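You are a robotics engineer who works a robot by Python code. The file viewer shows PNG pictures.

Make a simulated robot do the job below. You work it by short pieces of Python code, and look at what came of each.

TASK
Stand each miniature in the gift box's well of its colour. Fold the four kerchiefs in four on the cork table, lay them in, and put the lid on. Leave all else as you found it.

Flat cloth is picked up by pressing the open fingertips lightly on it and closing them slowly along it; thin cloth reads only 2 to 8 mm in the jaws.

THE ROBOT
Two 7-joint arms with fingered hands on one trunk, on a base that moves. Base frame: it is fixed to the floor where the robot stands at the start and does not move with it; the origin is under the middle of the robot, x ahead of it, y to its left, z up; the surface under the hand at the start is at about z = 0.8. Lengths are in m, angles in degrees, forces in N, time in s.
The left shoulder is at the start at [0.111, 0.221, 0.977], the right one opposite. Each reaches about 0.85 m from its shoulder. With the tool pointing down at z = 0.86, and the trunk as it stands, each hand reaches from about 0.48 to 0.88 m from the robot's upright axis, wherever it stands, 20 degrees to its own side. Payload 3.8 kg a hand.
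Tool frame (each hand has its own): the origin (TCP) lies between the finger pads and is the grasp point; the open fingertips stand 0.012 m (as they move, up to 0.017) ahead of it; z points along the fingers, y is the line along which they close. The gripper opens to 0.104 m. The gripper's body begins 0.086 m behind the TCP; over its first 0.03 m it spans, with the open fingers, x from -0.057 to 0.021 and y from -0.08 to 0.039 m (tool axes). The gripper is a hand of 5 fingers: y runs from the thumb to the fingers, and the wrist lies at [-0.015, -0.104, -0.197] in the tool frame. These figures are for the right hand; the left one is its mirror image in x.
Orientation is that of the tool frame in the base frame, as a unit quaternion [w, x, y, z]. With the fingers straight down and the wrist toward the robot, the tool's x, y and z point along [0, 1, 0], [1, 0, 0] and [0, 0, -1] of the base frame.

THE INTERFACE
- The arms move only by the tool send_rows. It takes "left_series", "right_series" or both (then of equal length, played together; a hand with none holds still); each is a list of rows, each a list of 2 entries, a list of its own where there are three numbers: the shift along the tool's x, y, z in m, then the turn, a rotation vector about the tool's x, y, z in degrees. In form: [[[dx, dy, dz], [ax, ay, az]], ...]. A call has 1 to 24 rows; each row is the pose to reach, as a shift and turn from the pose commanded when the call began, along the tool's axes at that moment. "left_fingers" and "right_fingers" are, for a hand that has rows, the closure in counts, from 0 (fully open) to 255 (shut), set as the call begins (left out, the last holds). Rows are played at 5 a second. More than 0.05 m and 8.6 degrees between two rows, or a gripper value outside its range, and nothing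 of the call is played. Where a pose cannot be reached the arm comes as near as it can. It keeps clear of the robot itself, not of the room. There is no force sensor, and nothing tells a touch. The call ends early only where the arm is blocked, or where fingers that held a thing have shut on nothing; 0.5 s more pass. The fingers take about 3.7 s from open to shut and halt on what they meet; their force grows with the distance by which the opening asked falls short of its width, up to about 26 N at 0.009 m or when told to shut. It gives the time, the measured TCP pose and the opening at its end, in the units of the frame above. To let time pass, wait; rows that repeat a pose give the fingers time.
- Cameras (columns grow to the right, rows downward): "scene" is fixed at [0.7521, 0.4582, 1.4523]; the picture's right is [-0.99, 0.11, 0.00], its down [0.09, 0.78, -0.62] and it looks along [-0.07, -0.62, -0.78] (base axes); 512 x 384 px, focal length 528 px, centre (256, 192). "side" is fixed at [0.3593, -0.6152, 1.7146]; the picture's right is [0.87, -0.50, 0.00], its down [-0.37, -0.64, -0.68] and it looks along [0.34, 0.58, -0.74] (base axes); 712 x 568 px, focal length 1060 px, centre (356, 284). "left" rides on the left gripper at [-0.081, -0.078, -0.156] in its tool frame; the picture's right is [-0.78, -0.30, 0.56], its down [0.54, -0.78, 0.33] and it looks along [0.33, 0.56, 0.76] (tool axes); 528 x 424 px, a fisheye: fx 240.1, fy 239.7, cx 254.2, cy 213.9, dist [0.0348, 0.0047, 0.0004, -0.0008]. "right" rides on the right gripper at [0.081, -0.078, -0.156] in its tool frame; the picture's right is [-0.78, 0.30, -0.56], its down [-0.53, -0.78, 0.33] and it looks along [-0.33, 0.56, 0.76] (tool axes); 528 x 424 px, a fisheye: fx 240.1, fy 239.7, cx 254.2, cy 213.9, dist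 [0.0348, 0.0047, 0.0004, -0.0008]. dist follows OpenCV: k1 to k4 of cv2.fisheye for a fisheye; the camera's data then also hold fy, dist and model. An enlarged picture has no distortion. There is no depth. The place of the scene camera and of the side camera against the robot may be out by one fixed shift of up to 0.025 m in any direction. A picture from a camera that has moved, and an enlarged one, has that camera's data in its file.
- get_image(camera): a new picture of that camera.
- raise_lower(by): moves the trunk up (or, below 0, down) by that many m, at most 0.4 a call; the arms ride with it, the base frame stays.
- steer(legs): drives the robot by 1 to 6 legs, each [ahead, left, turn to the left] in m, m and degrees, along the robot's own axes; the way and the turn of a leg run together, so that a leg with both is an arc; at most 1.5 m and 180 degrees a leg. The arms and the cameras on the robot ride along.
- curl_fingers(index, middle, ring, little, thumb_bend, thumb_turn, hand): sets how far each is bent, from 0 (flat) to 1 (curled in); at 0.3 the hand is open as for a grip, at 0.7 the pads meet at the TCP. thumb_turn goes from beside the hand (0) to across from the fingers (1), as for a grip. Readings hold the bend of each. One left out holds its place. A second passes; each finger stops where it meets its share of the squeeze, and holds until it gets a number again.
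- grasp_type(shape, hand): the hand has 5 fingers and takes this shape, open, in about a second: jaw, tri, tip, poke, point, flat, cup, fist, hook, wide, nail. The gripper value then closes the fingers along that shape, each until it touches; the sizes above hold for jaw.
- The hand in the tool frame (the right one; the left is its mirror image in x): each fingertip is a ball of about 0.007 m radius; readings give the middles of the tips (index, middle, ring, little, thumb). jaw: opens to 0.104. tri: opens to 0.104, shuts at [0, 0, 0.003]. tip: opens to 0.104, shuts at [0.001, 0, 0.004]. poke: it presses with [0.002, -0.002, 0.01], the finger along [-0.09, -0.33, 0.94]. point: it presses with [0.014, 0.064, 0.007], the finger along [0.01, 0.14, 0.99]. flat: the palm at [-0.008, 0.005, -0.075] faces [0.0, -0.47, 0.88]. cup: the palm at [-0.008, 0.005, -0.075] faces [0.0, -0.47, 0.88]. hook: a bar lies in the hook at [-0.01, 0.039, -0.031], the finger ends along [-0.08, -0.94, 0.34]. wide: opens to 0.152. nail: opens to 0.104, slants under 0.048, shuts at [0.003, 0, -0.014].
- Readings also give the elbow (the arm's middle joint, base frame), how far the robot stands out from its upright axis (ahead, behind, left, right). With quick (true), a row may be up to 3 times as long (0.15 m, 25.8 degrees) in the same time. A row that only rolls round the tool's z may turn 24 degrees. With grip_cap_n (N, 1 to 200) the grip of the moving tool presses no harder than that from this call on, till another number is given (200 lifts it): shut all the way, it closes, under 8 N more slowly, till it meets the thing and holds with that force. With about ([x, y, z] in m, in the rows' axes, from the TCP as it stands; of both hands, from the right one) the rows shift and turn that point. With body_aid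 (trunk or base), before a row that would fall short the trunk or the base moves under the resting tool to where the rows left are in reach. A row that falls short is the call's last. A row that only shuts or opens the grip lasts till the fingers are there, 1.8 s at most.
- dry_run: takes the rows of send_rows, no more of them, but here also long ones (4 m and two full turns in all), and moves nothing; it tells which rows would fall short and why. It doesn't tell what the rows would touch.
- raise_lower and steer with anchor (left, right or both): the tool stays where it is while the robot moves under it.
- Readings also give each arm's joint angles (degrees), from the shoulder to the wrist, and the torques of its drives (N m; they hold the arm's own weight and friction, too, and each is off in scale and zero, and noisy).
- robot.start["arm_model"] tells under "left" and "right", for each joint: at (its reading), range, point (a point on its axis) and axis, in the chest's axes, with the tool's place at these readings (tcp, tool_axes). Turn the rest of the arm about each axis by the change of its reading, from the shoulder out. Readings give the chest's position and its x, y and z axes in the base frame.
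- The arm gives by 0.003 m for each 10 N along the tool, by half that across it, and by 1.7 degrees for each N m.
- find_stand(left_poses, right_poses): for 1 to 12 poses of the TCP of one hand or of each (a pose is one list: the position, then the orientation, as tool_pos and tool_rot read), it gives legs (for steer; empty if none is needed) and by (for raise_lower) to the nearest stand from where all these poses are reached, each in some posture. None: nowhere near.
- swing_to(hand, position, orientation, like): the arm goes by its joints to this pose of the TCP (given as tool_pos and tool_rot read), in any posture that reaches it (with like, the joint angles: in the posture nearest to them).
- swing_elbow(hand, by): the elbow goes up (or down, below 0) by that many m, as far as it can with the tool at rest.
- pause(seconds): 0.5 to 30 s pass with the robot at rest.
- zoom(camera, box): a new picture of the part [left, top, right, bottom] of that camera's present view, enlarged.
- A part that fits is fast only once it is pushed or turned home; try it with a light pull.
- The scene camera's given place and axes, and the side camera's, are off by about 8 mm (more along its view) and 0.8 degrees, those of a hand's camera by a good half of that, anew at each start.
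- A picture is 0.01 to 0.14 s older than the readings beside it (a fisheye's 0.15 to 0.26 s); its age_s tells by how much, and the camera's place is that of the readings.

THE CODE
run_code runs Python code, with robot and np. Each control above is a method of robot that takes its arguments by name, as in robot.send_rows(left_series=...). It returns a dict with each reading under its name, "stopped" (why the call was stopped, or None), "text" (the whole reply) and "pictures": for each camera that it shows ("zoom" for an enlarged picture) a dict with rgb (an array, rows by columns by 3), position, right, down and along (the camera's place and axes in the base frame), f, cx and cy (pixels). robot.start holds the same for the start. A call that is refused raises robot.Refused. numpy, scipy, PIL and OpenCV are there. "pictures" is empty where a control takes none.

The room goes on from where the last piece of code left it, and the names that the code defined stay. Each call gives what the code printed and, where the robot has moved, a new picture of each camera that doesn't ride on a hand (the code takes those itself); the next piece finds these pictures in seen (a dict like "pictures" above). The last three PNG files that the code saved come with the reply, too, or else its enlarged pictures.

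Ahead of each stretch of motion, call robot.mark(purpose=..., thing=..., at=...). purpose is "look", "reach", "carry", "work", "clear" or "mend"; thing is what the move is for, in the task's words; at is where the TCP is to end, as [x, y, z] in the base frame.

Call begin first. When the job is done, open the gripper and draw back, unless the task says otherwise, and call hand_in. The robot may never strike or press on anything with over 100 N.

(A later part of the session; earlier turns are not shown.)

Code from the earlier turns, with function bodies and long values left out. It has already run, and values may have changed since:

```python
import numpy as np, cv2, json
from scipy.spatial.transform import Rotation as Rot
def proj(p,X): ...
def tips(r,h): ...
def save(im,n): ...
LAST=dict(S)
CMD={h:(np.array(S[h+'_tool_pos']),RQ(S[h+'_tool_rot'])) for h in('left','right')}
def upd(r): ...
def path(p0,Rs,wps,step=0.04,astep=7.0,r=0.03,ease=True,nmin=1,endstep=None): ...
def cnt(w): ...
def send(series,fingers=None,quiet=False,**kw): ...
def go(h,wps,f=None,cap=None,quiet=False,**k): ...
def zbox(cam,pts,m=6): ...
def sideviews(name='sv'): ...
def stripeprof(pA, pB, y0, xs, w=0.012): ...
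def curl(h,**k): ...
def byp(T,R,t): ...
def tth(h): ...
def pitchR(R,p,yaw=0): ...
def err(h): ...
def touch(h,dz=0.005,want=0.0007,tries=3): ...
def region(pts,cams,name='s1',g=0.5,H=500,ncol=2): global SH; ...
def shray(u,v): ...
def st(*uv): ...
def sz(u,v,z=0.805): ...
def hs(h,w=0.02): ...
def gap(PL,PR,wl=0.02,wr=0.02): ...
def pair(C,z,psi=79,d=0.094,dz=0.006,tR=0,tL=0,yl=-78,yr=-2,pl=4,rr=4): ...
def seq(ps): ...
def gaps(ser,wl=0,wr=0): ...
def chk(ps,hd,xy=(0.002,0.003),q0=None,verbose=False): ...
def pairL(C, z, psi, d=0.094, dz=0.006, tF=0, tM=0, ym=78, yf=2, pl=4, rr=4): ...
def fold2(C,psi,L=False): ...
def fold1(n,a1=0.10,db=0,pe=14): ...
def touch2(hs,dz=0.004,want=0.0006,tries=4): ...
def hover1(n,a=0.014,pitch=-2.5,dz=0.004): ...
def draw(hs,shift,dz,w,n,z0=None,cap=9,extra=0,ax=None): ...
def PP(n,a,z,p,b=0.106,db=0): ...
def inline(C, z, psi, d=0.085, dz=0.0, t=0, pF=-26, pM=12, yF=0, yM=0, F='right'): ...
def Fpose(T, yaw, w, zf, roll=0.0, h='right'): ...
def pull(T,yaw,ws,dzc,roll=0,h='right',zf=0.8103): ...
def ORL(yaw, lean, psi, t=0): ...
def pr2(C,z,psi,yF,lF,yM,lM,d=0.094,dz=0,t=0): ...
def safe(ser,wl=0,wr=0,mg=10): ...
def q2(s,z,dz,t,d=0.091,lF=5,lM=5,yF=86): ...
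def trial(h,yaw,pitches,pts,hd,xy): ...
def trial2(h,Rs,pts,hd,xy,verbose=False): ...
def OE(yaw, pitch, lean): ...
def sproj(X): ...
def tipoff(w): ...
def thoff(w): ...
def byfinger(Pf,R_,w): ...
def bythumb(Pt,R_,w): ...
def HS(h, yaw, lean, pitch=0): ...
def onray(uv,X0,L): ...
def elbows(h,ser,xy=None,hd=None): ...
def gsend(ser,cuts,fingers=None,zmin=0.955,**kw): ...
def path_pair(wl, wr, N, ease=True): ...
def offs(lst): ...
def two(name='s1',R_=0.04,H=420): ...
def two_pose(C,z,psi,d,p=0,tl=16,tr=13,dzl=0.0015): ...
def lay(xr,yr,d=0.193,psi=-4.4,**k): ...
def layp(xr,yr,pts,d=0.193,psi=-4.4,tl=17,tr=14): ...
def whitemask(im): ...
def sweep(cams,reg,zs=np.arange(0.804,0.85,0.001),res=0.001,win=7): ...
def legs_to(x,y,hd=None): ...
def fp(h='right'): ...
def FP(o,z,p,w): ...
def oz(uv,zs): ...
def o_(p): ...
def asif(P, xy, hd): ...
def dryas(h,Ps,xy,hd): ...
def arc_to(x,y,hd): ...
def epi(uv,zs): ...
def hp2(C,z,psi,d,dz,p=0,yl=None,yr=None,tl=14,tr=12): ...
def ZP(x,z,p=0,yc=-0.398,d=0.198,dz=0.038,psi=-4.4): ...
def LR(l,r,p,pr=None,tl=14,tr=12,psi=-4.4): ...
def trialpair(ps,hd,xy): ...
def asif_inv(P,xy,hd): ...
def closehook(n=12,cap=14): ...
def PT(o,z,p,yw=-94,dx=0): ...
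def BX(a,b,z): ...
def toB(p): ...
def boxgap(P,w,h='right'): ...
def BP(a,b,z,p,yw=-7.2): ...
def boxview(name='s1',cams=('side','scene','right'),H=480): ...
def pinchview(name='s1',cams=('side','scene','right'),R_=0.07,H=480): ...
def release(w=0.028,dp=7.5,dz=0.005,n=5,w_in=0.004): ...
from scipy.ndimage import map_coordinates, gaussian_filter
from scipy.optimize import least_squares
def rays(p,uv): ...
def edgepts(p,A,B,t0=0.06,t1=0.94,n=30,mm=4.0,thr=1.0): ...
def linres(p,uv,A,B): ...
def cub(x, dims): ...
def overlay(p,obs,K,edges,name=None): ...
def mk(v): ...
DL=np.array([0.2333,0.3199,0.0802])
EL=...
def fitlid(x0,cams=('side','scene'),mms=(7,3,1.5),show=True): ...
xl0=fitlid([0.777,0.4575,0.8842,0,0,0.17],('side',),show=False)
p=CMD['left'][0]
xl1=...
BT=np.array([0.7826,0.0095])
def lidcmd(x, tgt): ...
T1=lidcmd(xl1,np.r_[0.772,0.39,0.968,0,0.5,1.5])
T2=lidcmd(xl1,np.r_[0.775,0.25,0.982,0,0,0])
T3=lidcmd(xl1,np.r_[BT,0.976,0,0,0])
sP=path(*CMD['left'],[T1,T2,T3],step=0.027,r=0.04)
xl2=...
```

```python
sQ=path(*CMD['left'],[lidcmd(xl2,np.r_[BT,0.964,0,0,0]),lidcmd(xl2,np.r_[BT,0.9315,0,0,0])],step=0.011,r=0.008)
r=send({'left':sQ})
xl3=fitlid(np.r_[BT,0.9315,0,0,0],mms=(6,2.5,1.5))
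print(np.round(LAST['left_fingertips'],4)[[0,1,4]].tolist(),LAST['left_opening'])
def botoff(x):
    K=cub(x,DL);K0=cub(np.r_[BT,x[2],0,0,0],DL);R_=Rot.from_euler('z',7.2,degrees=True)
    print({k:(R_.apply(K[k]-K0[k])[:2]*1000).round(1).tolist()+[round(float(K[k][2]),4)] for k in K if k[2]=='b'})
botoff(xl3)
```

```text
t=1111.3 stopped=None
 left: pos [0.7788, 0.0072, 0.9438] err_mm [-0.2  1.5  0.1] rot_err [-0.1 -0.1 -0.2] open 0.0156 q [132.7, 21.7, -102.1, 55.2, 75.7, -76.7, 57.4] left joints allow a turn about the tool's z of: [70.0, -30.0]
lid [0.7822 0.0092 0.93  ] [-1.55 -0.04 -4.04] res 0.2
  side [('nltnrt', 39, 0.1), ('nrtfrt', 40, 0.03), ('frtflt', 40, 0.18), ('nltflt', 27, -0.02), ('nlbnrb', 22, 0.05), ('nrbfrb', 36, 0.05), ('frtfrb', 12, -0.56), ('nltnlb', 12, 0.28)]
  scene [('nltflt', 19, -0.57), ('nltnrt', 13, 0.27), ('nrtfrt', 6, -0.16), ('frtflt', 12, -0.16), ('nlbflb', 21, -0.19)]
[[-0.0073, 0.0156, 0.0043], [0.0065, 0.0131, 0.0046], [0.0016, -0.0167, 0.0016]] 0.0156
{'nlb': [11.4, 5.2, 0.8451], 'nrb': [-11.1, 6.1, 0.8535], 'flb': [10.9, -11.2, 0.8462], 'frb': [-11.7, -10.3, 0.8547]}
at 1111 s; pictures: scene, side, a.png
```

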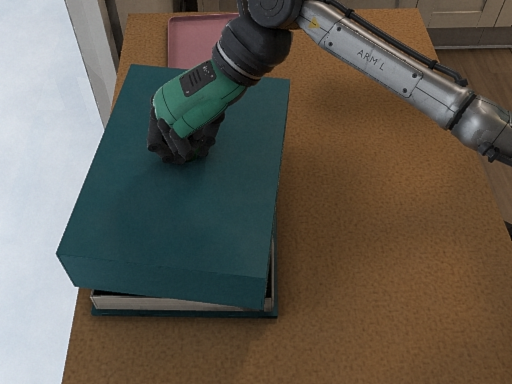

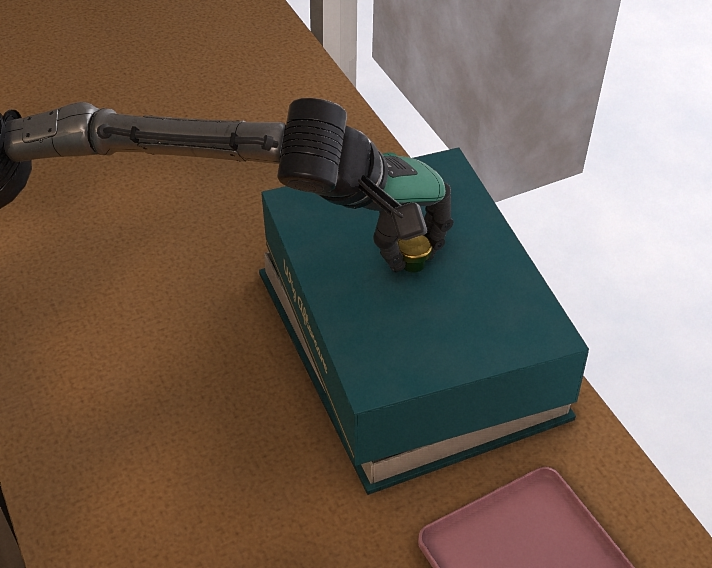

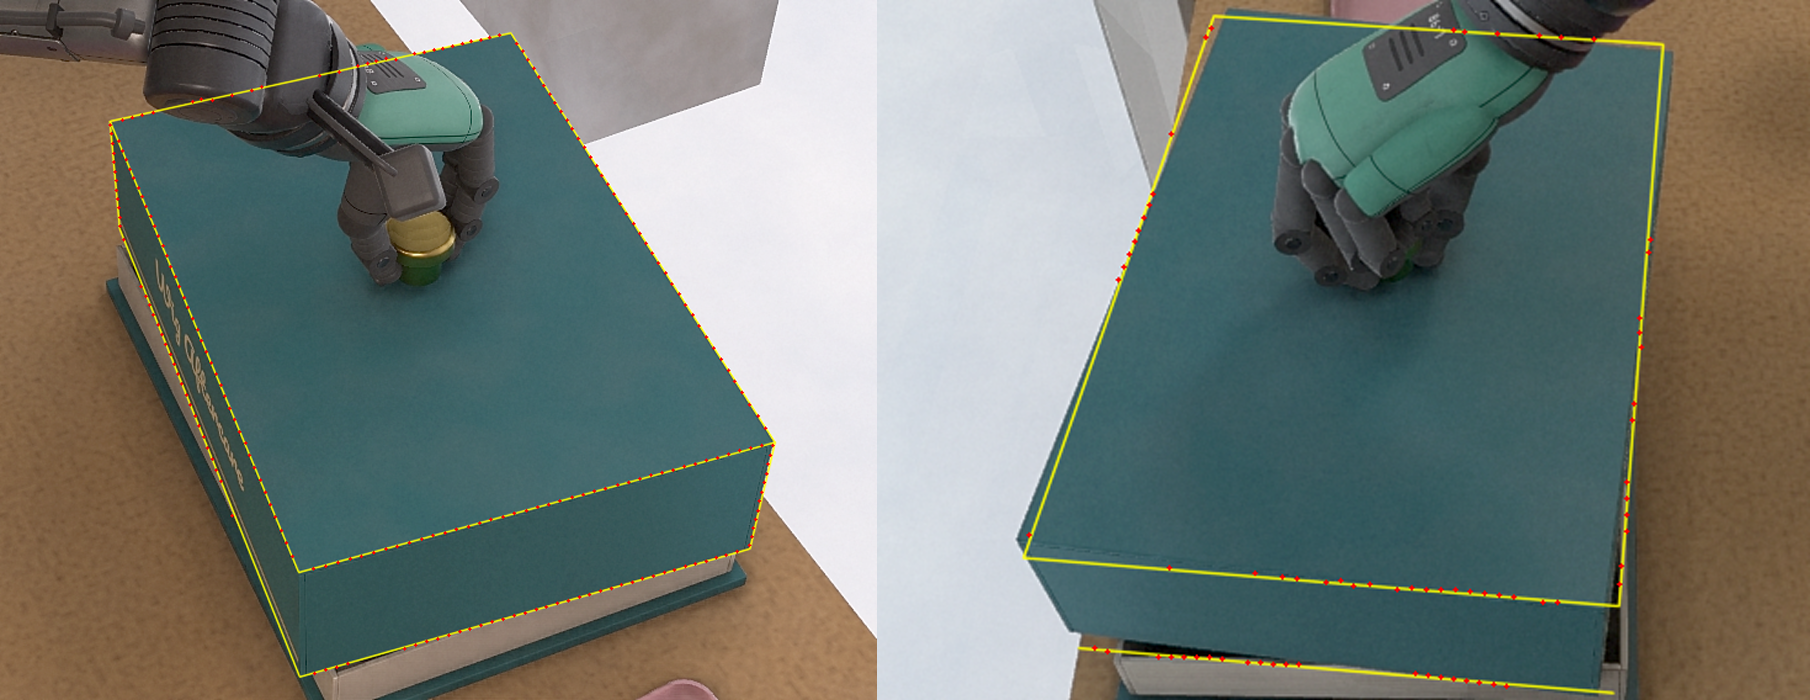

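```python
r=upd(robot.get_image(camera='side'))
xl3=fitlid(xl3+[0,0,0,0,0,-1.5],mms=(12,6,2.5,1.5));botoff(xl3)
print(np.round(LAST['left_fingertips'],4)[[0,1,4]].tolist(),LAST['left_opening'],LAST['left_bend'],[k for k in r if k!='pictures'])
region([[0.7826+a,0.009+b,z] for a in(-0.045,0.045) for b in(-0.035,0.035) for z in(0.928,0.975)],('side','left','scene','right'),'s1',0.6,H=460)
```

```text
lid [0.7808 0.0086 0.9308] [-1.83 -0.68 -4.33] res 0.23
  side [('nltnrt', 8, 0.96), ('nrtfrt', 40, -0.08), ('frtflt', 40, 0.11), ('nltflt', 25, -0.09), ('nlbnrb', 26, 0.21), ('nrbfrb', 35, 0.2), ('frtfrb', 12, -0.18), ('nltnlb', 12, 0.16)]
  scene [('nltflt', 20, -0.23), ('nltnrt', 14, -0.25), ('nrtfrt', 16, -0.07), ('frtflt', 9, 0.22), ('nlbflb', 17, -0.01)]
{'nlb': [11.9, 4.7, 0.844], 'nrb': [-12.3, 5.8, 0.8534], 'flb': [11.2, -12.9, 0.8479], 'frb': [-13.0, -11.8, 0.8574]}
[[-0.0073, 0.0156, 0.0043], [0.0065, 0.0131, 0.0046], [0.0016, -0.0167, 0.0016]] 0.0156 [0.63, 0.65, 1.0, 1.0, 0.62, 1.0] ['stopped', 'text', 'taken']
at 1111 s; pictures: a.png, s1.png
```

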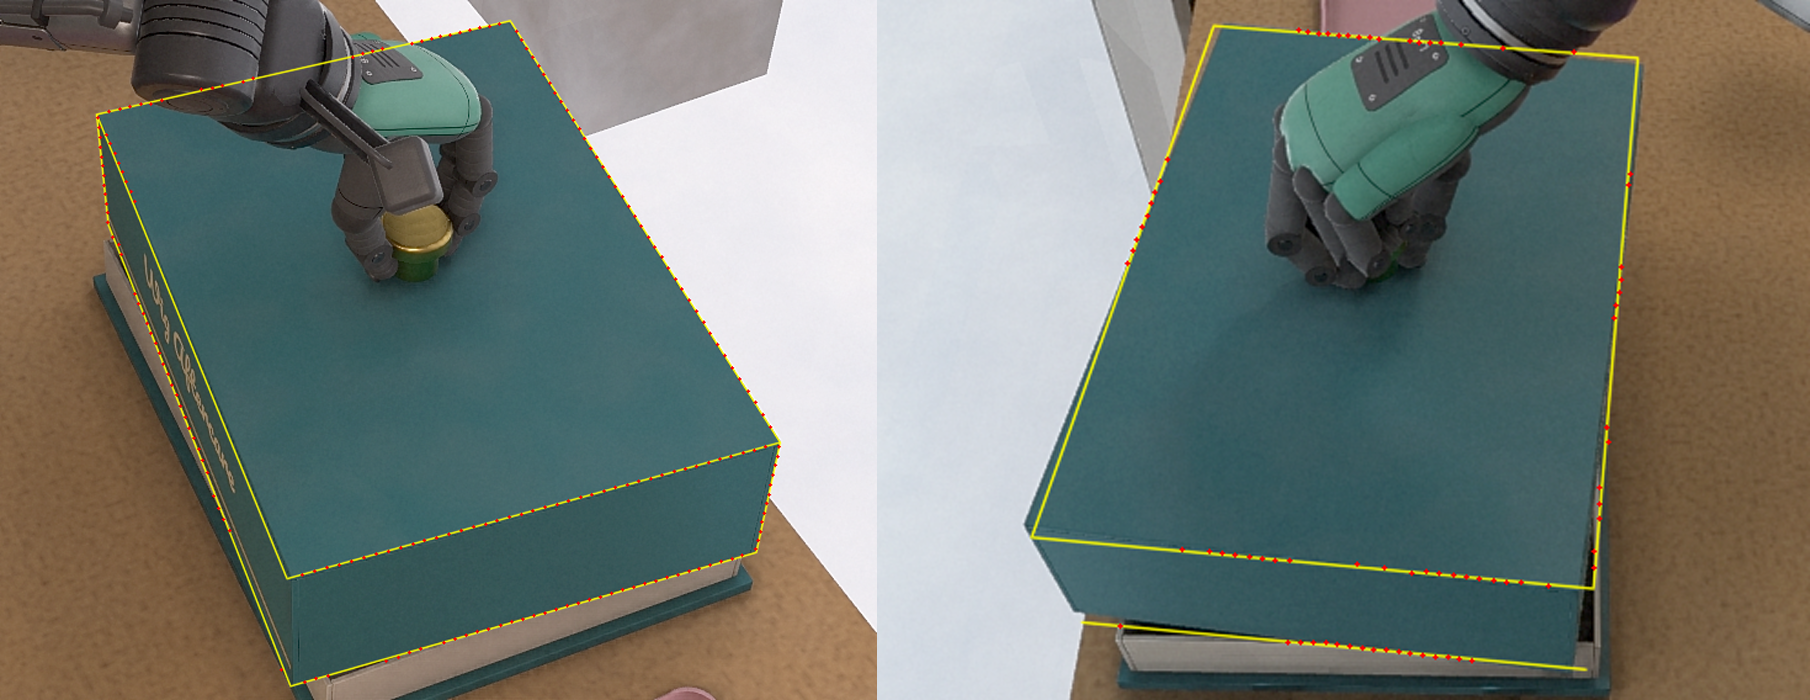

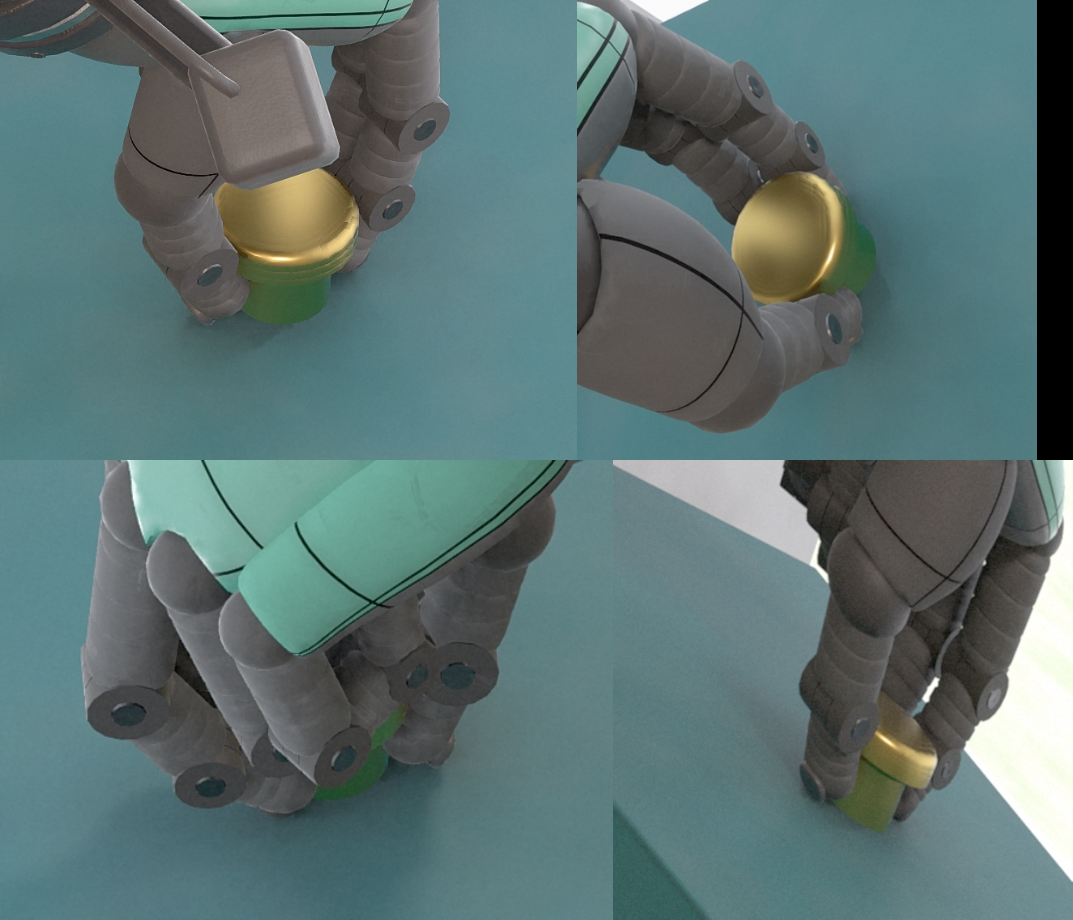

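```python
def fitlid2(x0,cams=('side','scene'),starts=None,show=True):
    K=cub(np.array(x0,float),DL);P={c:zbox(c,list(K.values()),14) for c in cams}
    G_={c:gaussian_filter(P[c]['rgb'].astype(float),(1,1,0)) for c in P}
    def eo(c,A,B,mm,n):
        p=P[c];im=G_[c];H,W=im.shape[:2];T=np.linspace(0.03,0.97,n);X=A+np.outer(T,B-A);uv=proj(p,X);d=uv[-1]-uv[0];d/=np.linalg.norm(d);nn=np.array([-d[1],d[0]])
        R_=mm*1e-3*p['f']/np.linalg.norm(X[n//2]-p['position']);s=np.arange(-R_,R_+0.01,0.33)
        Q=uv[:,None,None,:]+s[None,:,None,None]*nn+np.arange(-3,4,1.5)[None,None,:,None]*d
        ok=(Q[...,0].min((1,2))>1)&(Q[...,1].min((1,2))>1)&(Q[...,0].max((1,2))<W-2)&(Q[...,1].max((1,2))<H-2)
        v=np.stack([map_coordinates(im[...,k],[Q[...,1],Q[...,0]],order=1).mean(2) for k in range(3)],2);g=np.linalg.norm(np.gradient(v,0.33,axis=1),axis=2);o=[]
        for i in np.where(ok)[0]:
            k=g[i].argmax()
            if g[i,k]>1 and 2<k<len(s)-3:
                sl_=slice(max(0,k-3),k+4);wg=np.maximum(g[i,sl_]-0.6*g[i,k],0);o.append(uv[i]+nn*(s[sl_]@wg/wg.sum()))
        return np.array(o).reshape(-1,2)
    best=None
    for d in (starts or [(0,0,0)]):
        x=np.array(x0,float)+np.r_[0,0,0,d]
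        for mm in (9,6,4,2.5,1.5,1.5):
            K=cub(x,DL);O={c:[eo(c,K[a],K[b],mm,40 if a[:2]!=b[:2] else 12) for a,b in EL[c]] for c in P}
            def f(x):
                K=cub(x,DL);return np.concatenate([linres(P[c],o,K[a],K[b]) for c in P for (a,b),o in zip(EL[c],O[c]) if len(o)])
            s=least_squares(f,x,loss='soft_l1' if mm>3 else 'cauchy',f_scale=mm/5,x_scale=[1e-3]*3+[0.3]*3,max_nfev=25);x=s.x
        sc=(abs(s.fun)<0.6).sum()
        if best is None or sc>best[0]: best=(sc,x,O,np.median(abs(s.fun)))
    sc,x,O,md=best;K=cub(x,DL);print('lid',x[:3].round(4),x[3:].round(2),'inliers',sc,'res',md.round(2))
    if show:
        ims=[overlay(P[c],O[c],K,EL[c]) for c in P];save(np.hstack([cv2.resize(i,(int(i.shape[1]*700/i.shape[0]),700),interpolation=cv2.INTER_CUBIC) for i in ims]),'a')
    return x
xl3=fitlid2([0.7822,0.0092,0.931,0,0,-5],starts=[(a,b,c) for a in(-1.5,1.5) for b in(-2,2) for c in(-1.5,1)]);botoff(xl3)
```

```text
lid [0.7808 0.0088 0.9306] [-1.84 -0.74 -4.33] inliers 231 res 0.21
{'nlb': [12.1, 4.9, 0.8436], 'nrb': [-12.2, 6.0, 0.8531], 'flb': [11.4, -12.7, 0.8478], 'frb': [-12.9, -11.6, 0.8573]}
at 1111 s; pictures: a.png
```

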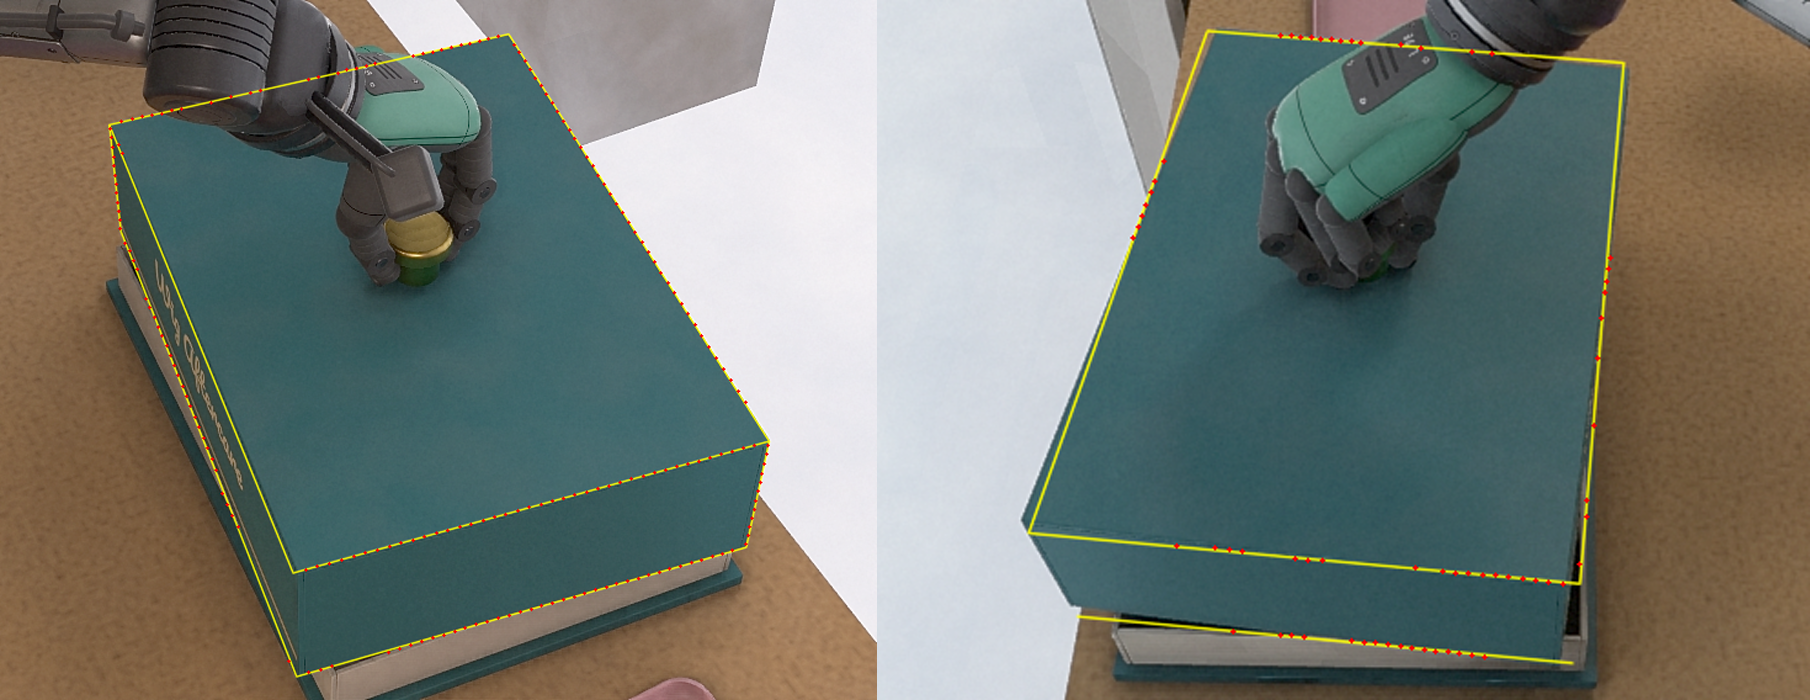

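```python
for c in('side','scene','right','left'):
    r=robot.get_image(camera=c);print(c,{k:v for k,v in r['pictures'][c].items() if k in('age_s',)},r['text'][:200],r['taken'])
xa=fitlid2([0.7822,0.0092,0.930,-1.5,0,-4],('side',),show=False)
xb_=fitlid2([0.7822,0.0092,0.930,-1.5,0,-5.5],('scene',),starts=[(0,0,0),(0,1.5,0),(0,-1.5,0),(0,0,-1)])
```

```text
side {'age_s': 0.08} taken 
scene {'age_s': 0.049} taken 
right {'age_s': 0.248} taken 
left {'age_s': 0.187} taken 
lid [0.7829 0.0103 0.9283] [-1.55 -0.22 -4.02] inliers 219 res 0.1
lid [0.7803 0.008  0.9314] [-1.17 -1.17 -5.75] inliers 140 res 0.1
at 1111 s; pictures: a.png
```

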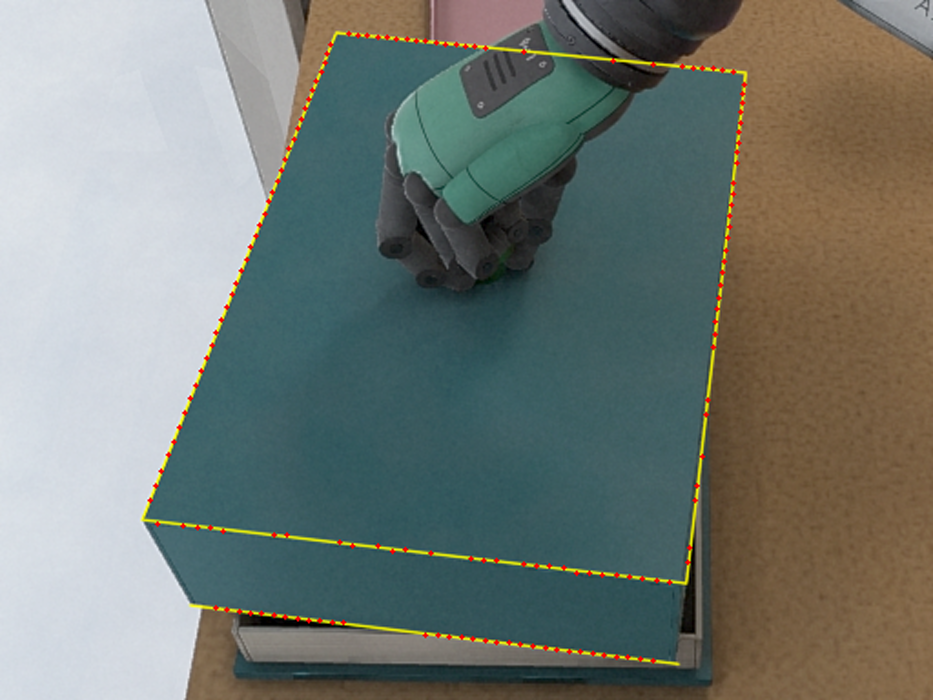

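```python
r=upd(robot.pause(seconds=0.5))
print(np.round(LAST['left_fingertips'],4)[[0,1,4]].tolist(),LAST['left_opening'],LAST['left_bend'])
S_=[(a,b,c) for a in(0,) for b in(-1,1) for c in(-6,-3,0,3,6)]
xa=fitlid2([0.7822,0.0092,0.930,-1,0,-4],('side',),starts=S_,show=False)
xb_=fitlid2(xa,('scene',),starts=[(0,0,c) for c in(-2,0,2)],show=False)
xl3=fitlid2(xa);botoff(xl3)
```

```text
[[-0.0113, 0.0145, 0.0036], [0.0075, 0.012, 0.0028], [0.0029, -0.0164, 0.0028]] 0.0156 [0.63, 0.67, 1.0, 1.0, 0.63, 1.0]
lid [0.7828 0.0083 0.9294] [ -1.09  -1.23 -13.08] inliers 185 res 0.06
lid [0.7825 0.0054 0.9288] [ -1.15  -1.5  -13.06] inliers 158 res 0.07
lid [0.7825 0.0071 0.9311] [ -1.06  -0.92 -13.04] inliers 321 res 0.18
{'nlb': [40.6, 18.3, 0.8463], 'nrb': [-31.6, 26.6, 0.8508], 'flb': [34.5, -34.3, 0.851], 'frb': [-37.7, -26.0, 0.8555]}
at 1112 s; pictures: scene, side, a.png
```

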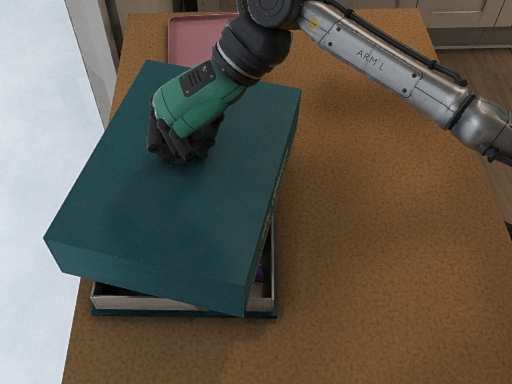

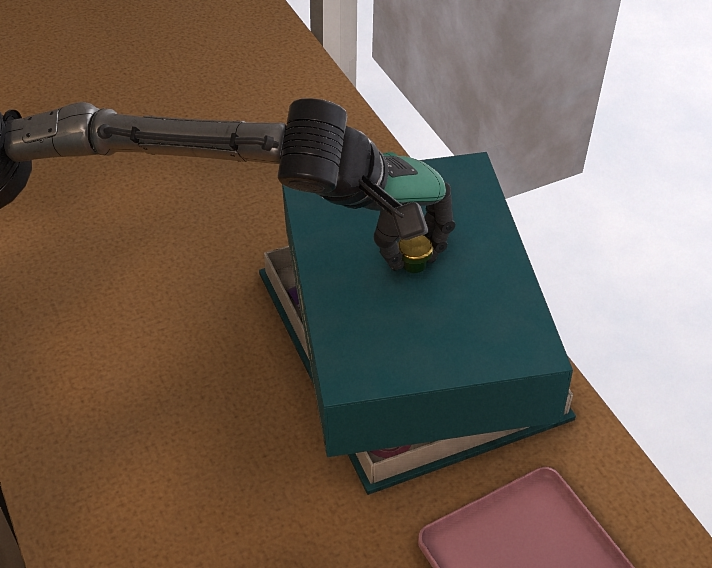

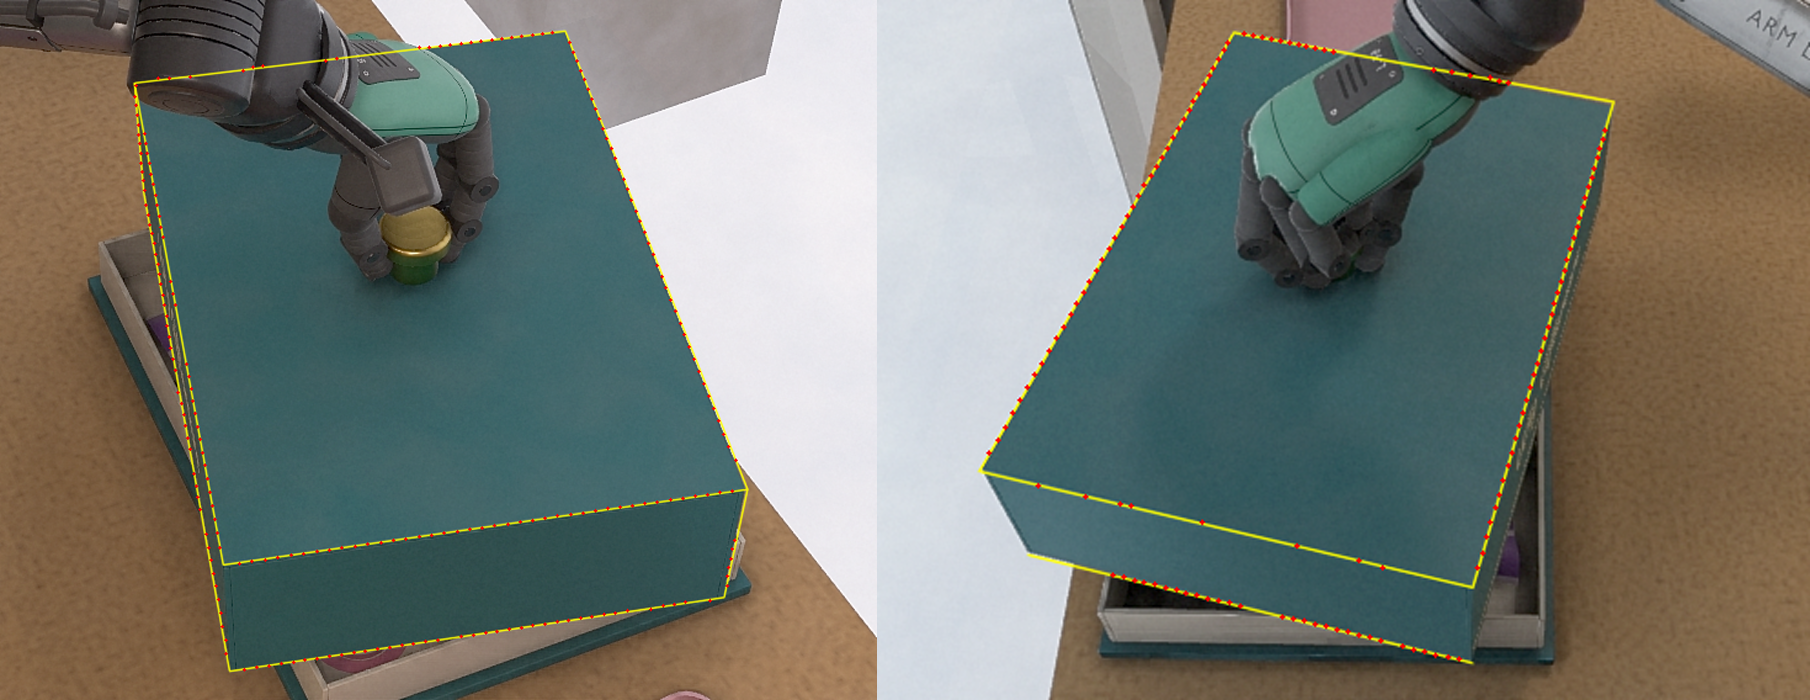

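```python
robot.mark(purpose='mend',thing='lid',at=[0.78,0.007,0.99])
Pm=lidcmd(xl3,np.r_[BT,0.933,0,0,0])
sR=path(*CMD['left'],[Pm],step=0.01,astep=2.6)
print(len(sR),safe({'left':sR},0.016,0.036))
r=send({'left':sR})
print(np.round(LAST['left_fingertips'],4)[[0,1,4]].tolist(),LAST['left_opening'])
S_=[(0,0,c) for c in(-8,-4,0,4)]
xa=fitlid2(np.r_[BT,0.933,0,0,0],('side',),starts=S_,show=False)
xb_=fitlid2(xa,('scene',),starts=[(0,0,c) for c in(-2,0,2)],show=False)
xl4=fitlid2(xa);botoff(xl4)
```

```text
gap 298 ['every row is in reach']
7 True
t=1113.8 stopped=None
 left: pos [0.7799, 0.008, 0.9456] err_mm [ 0.2  0.8 -0.1] rot_err [ 0.1 -0.2 -0.1] open 0.0137 q [132.1, 13.8, -103.4, 44.7, 74.0, -84.2, 64.8] left joints allow a turn about the tool's z of: [80.0, -20.0]
[[-0.0142, 0.0155, 0.0046], [0.0084, 0.0089, 0.0016], [0.0018, -0.0156, 0.0017]] 0.0137
lid [0.7852 0.0083 0.9308] [-0.38 -0.16 -4.  ] inliers 221 res 0.08
lid [0.7835 0.0061 0.9329] [-0.18 -0.72 -3.77] inliers 149 res 0.1
lid [0.7842 0.0067 0.9331] [-0.5   0.03 -3.95] inliers 325 res 0.19
{'nlb': [13.3, 4.4, 0.8514], 'nrb': [-8.7, 5.2, 0.8542], 'flb': [12.7, -11.7, 0.8516], 'frb': [-9.3, -10.9, 0.8544]}
at 1114 s; pictures: scene, side, a.png
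```

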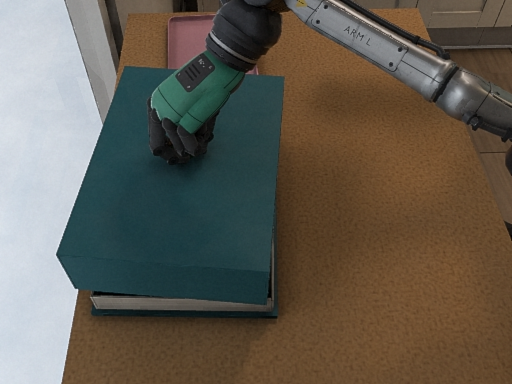

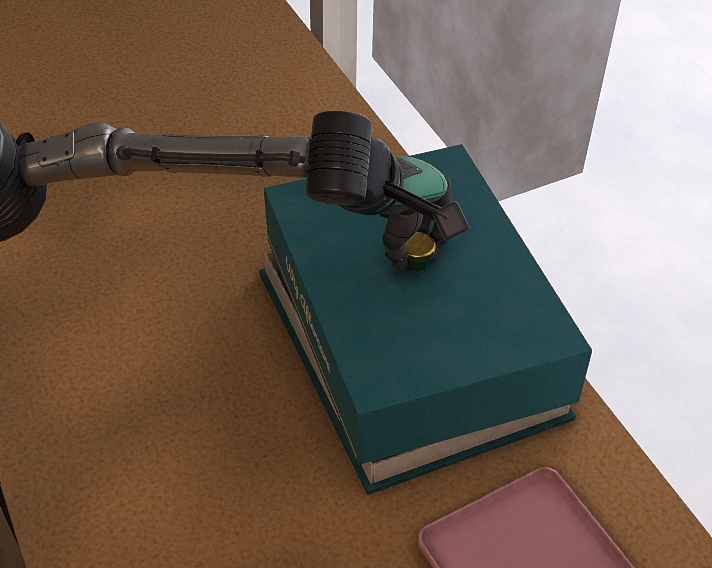

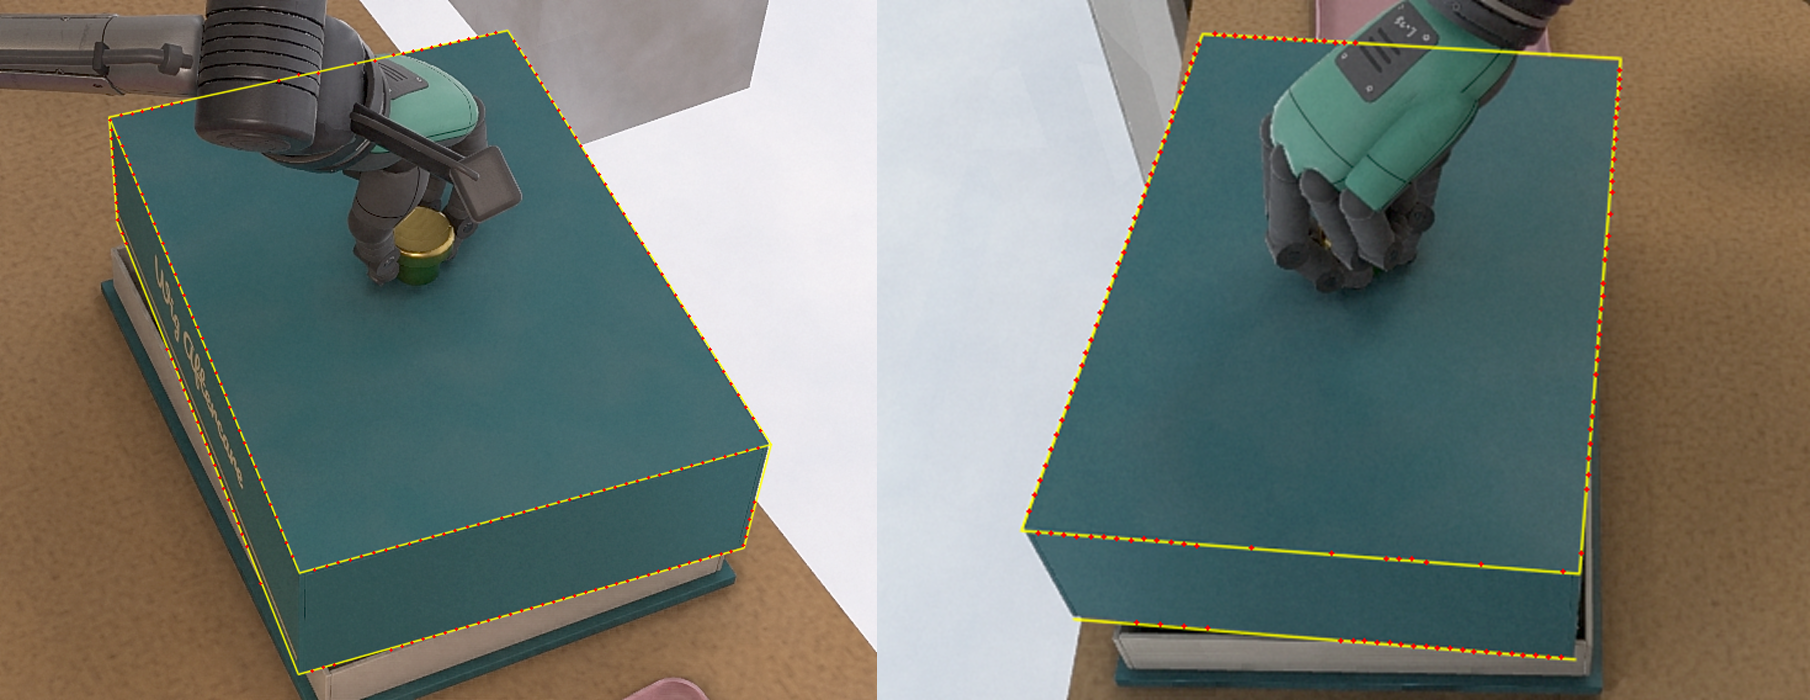

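```python
Pm=lidcmd(xl4,np.r_[BT,0.9232,0,0,-3.5])
r=go('left',[Pm],step=0.004)
r=send({'left':[CMD['left']]*3},{'left':cnt(0.046)})
print(np.round(LAST['left_fingertips'],4)[[0,1,4]].tolist(),LAST['left_opening'])
xl5=fitlid2(np.r_[BT,0.9235,0,0,-3.5],starts=[(0,0,c) for c in(-3,0,3)]);botoff(xl5)
region([[0.7826+a,0.009+b,z] for a in(-0.045,0.045) for b in(-0.035,0.035) for z in(0.92,0.965)],('side','left','scene','right'),'s1',0.6,H=420)
```

```text
t=1115.3 stopped=None
 left: pos [0.7773, 0.0102, 0.9371] err_mm [-0.8  0.4  1.3] rot_err [-0.1  0.2  0.1] open 0.0164 q [131.6, 14.8, -103.5, 46.6, 73.5, -84.5, 66.3] left joints allow a turn about the tool's z of: [80.0, -20.0]
t=1118.7 stopped=None
 left: pos [0.7771, 0.0115, 0.9379] err_mm [-1.   1.7  2.1] rot_err [-0.1  0.3  0.1] open 0.0491 q [131.6, 14.6, -103.4, 46.2, 73.6, -84.6, 65.9] left joints allow a turn about the tool's z of: [80.0, -20.0]
[[-0.0095, 0.0297, 0.0038], [0.0087, 0.0305, 0.0039], [0.0, -0.0337, 0.0027]] 0.0491
lid [0.7826 0.0103 0.924 ] [ 0.23  2.03 -6.4 ] inliers 90 res 0.32
{'nlb': [15.7, 12.9, 0.8476], 'nrb': [-20.0, 14.9, 0.8484], 'flb': [14.1, -13.1, 0.8393], 'frb': [-21.6, -11.1, 0.8401]}
at 1119 s; pictures: scene, side, a.png, s1.png
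```

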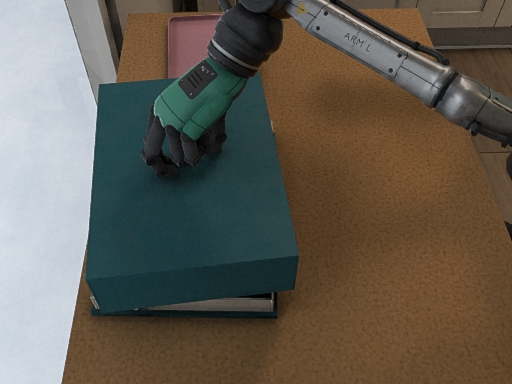

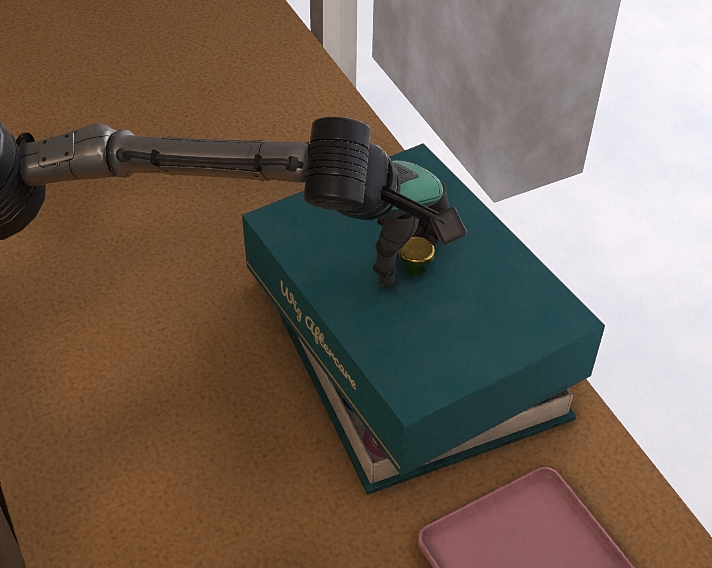

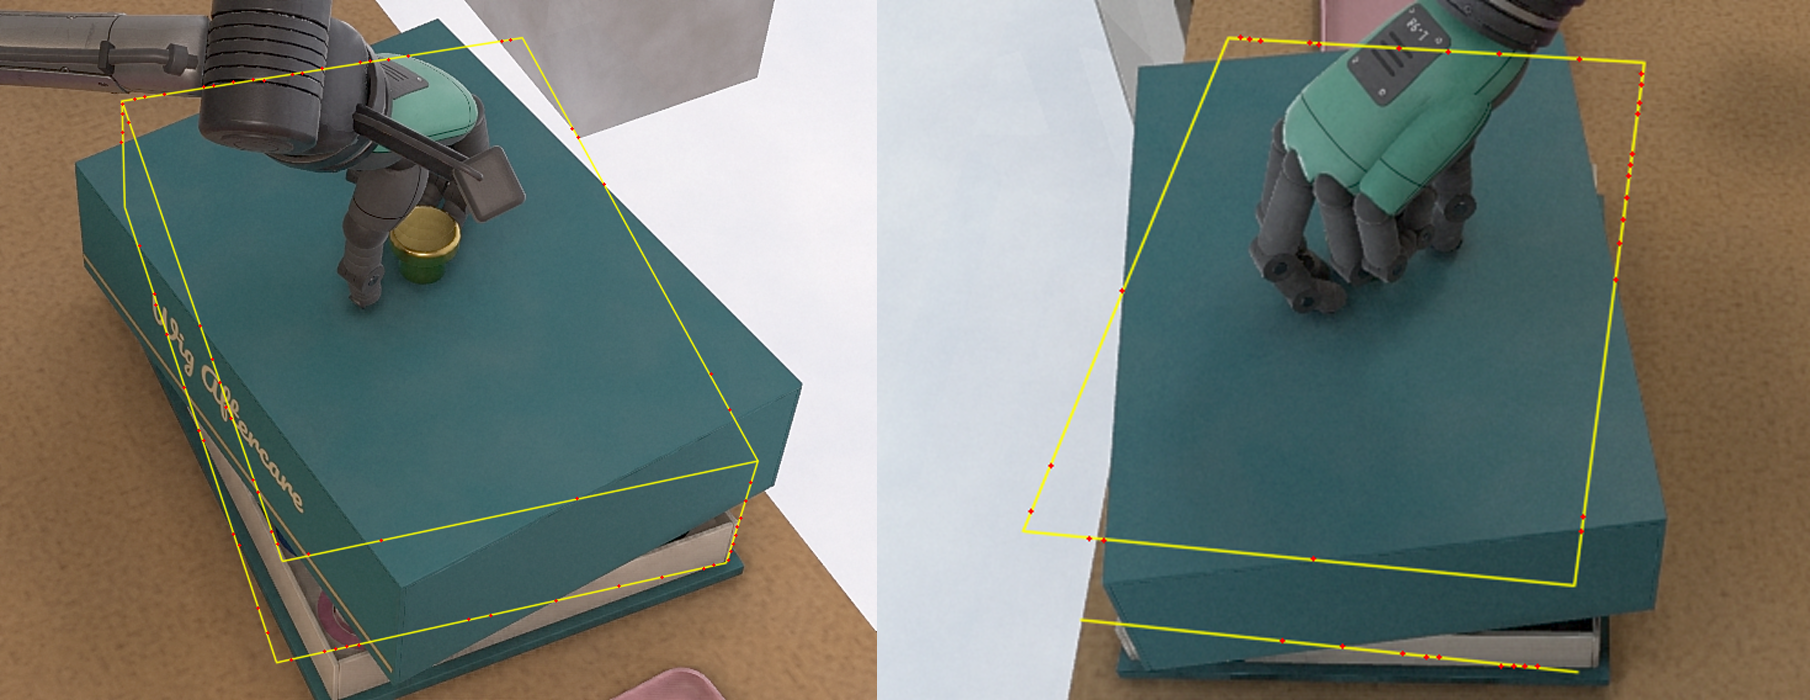

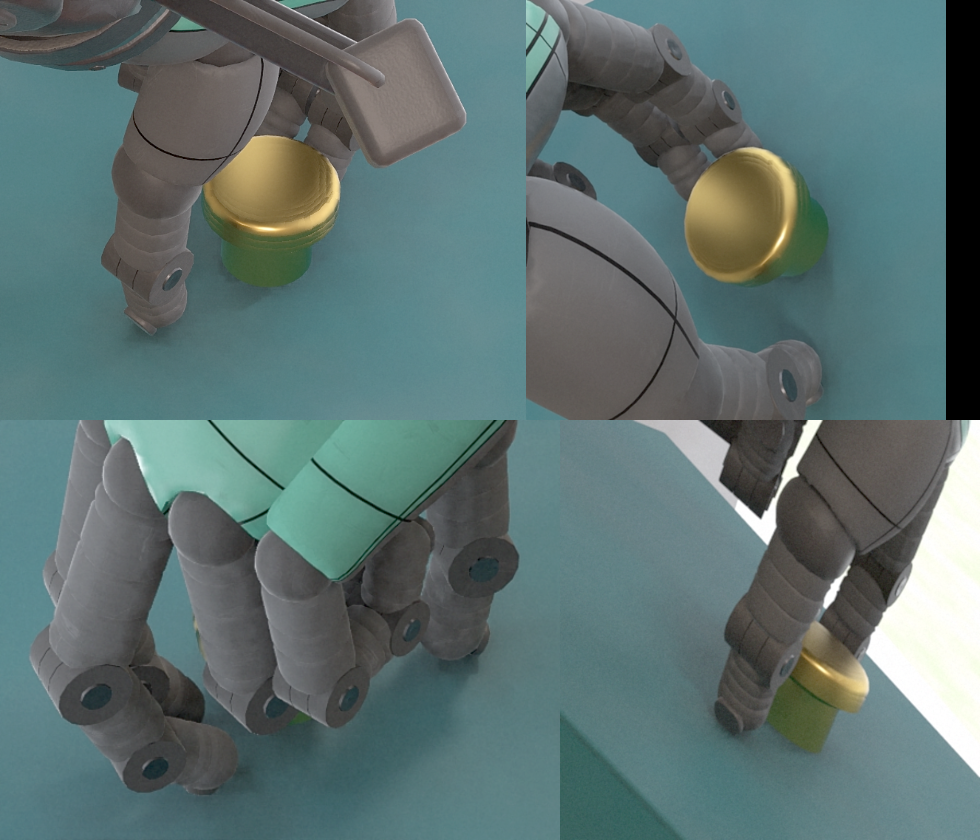

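```python
xl5=fitlid2(np.r_[BT,0.9245,0,0,11],starts=[(a,b,c) for a in(-1,1) for b in (-1,1) for c in(-2,0,2)]);botoff(xl5)
region([BX(-0.02,0.16,0.80),BX(0.23,0.2,0.80),BX(-0.02,0.33,0.80),BX(0.24,0.33,0.80),BX(0.24,0.33,0.87),BX(-0.02,0.16,0.87)],('side','right'),'s1',0.6,H=620)
```

```text
lid [0.7845 0.0085 0.9252] [0.23 0.34 8.63] inliers 299 res 0.25
{'nlb': [-21.2, -19.9, 0.8463], 'nrb': [26.8, -16.3, 0.8451], 'flb': [-23.8, 15.1, 0.8449], 'frb': [24.1, 18.7, 0.8437]}
at 1119 s; pictures: a.png, s1.png
```

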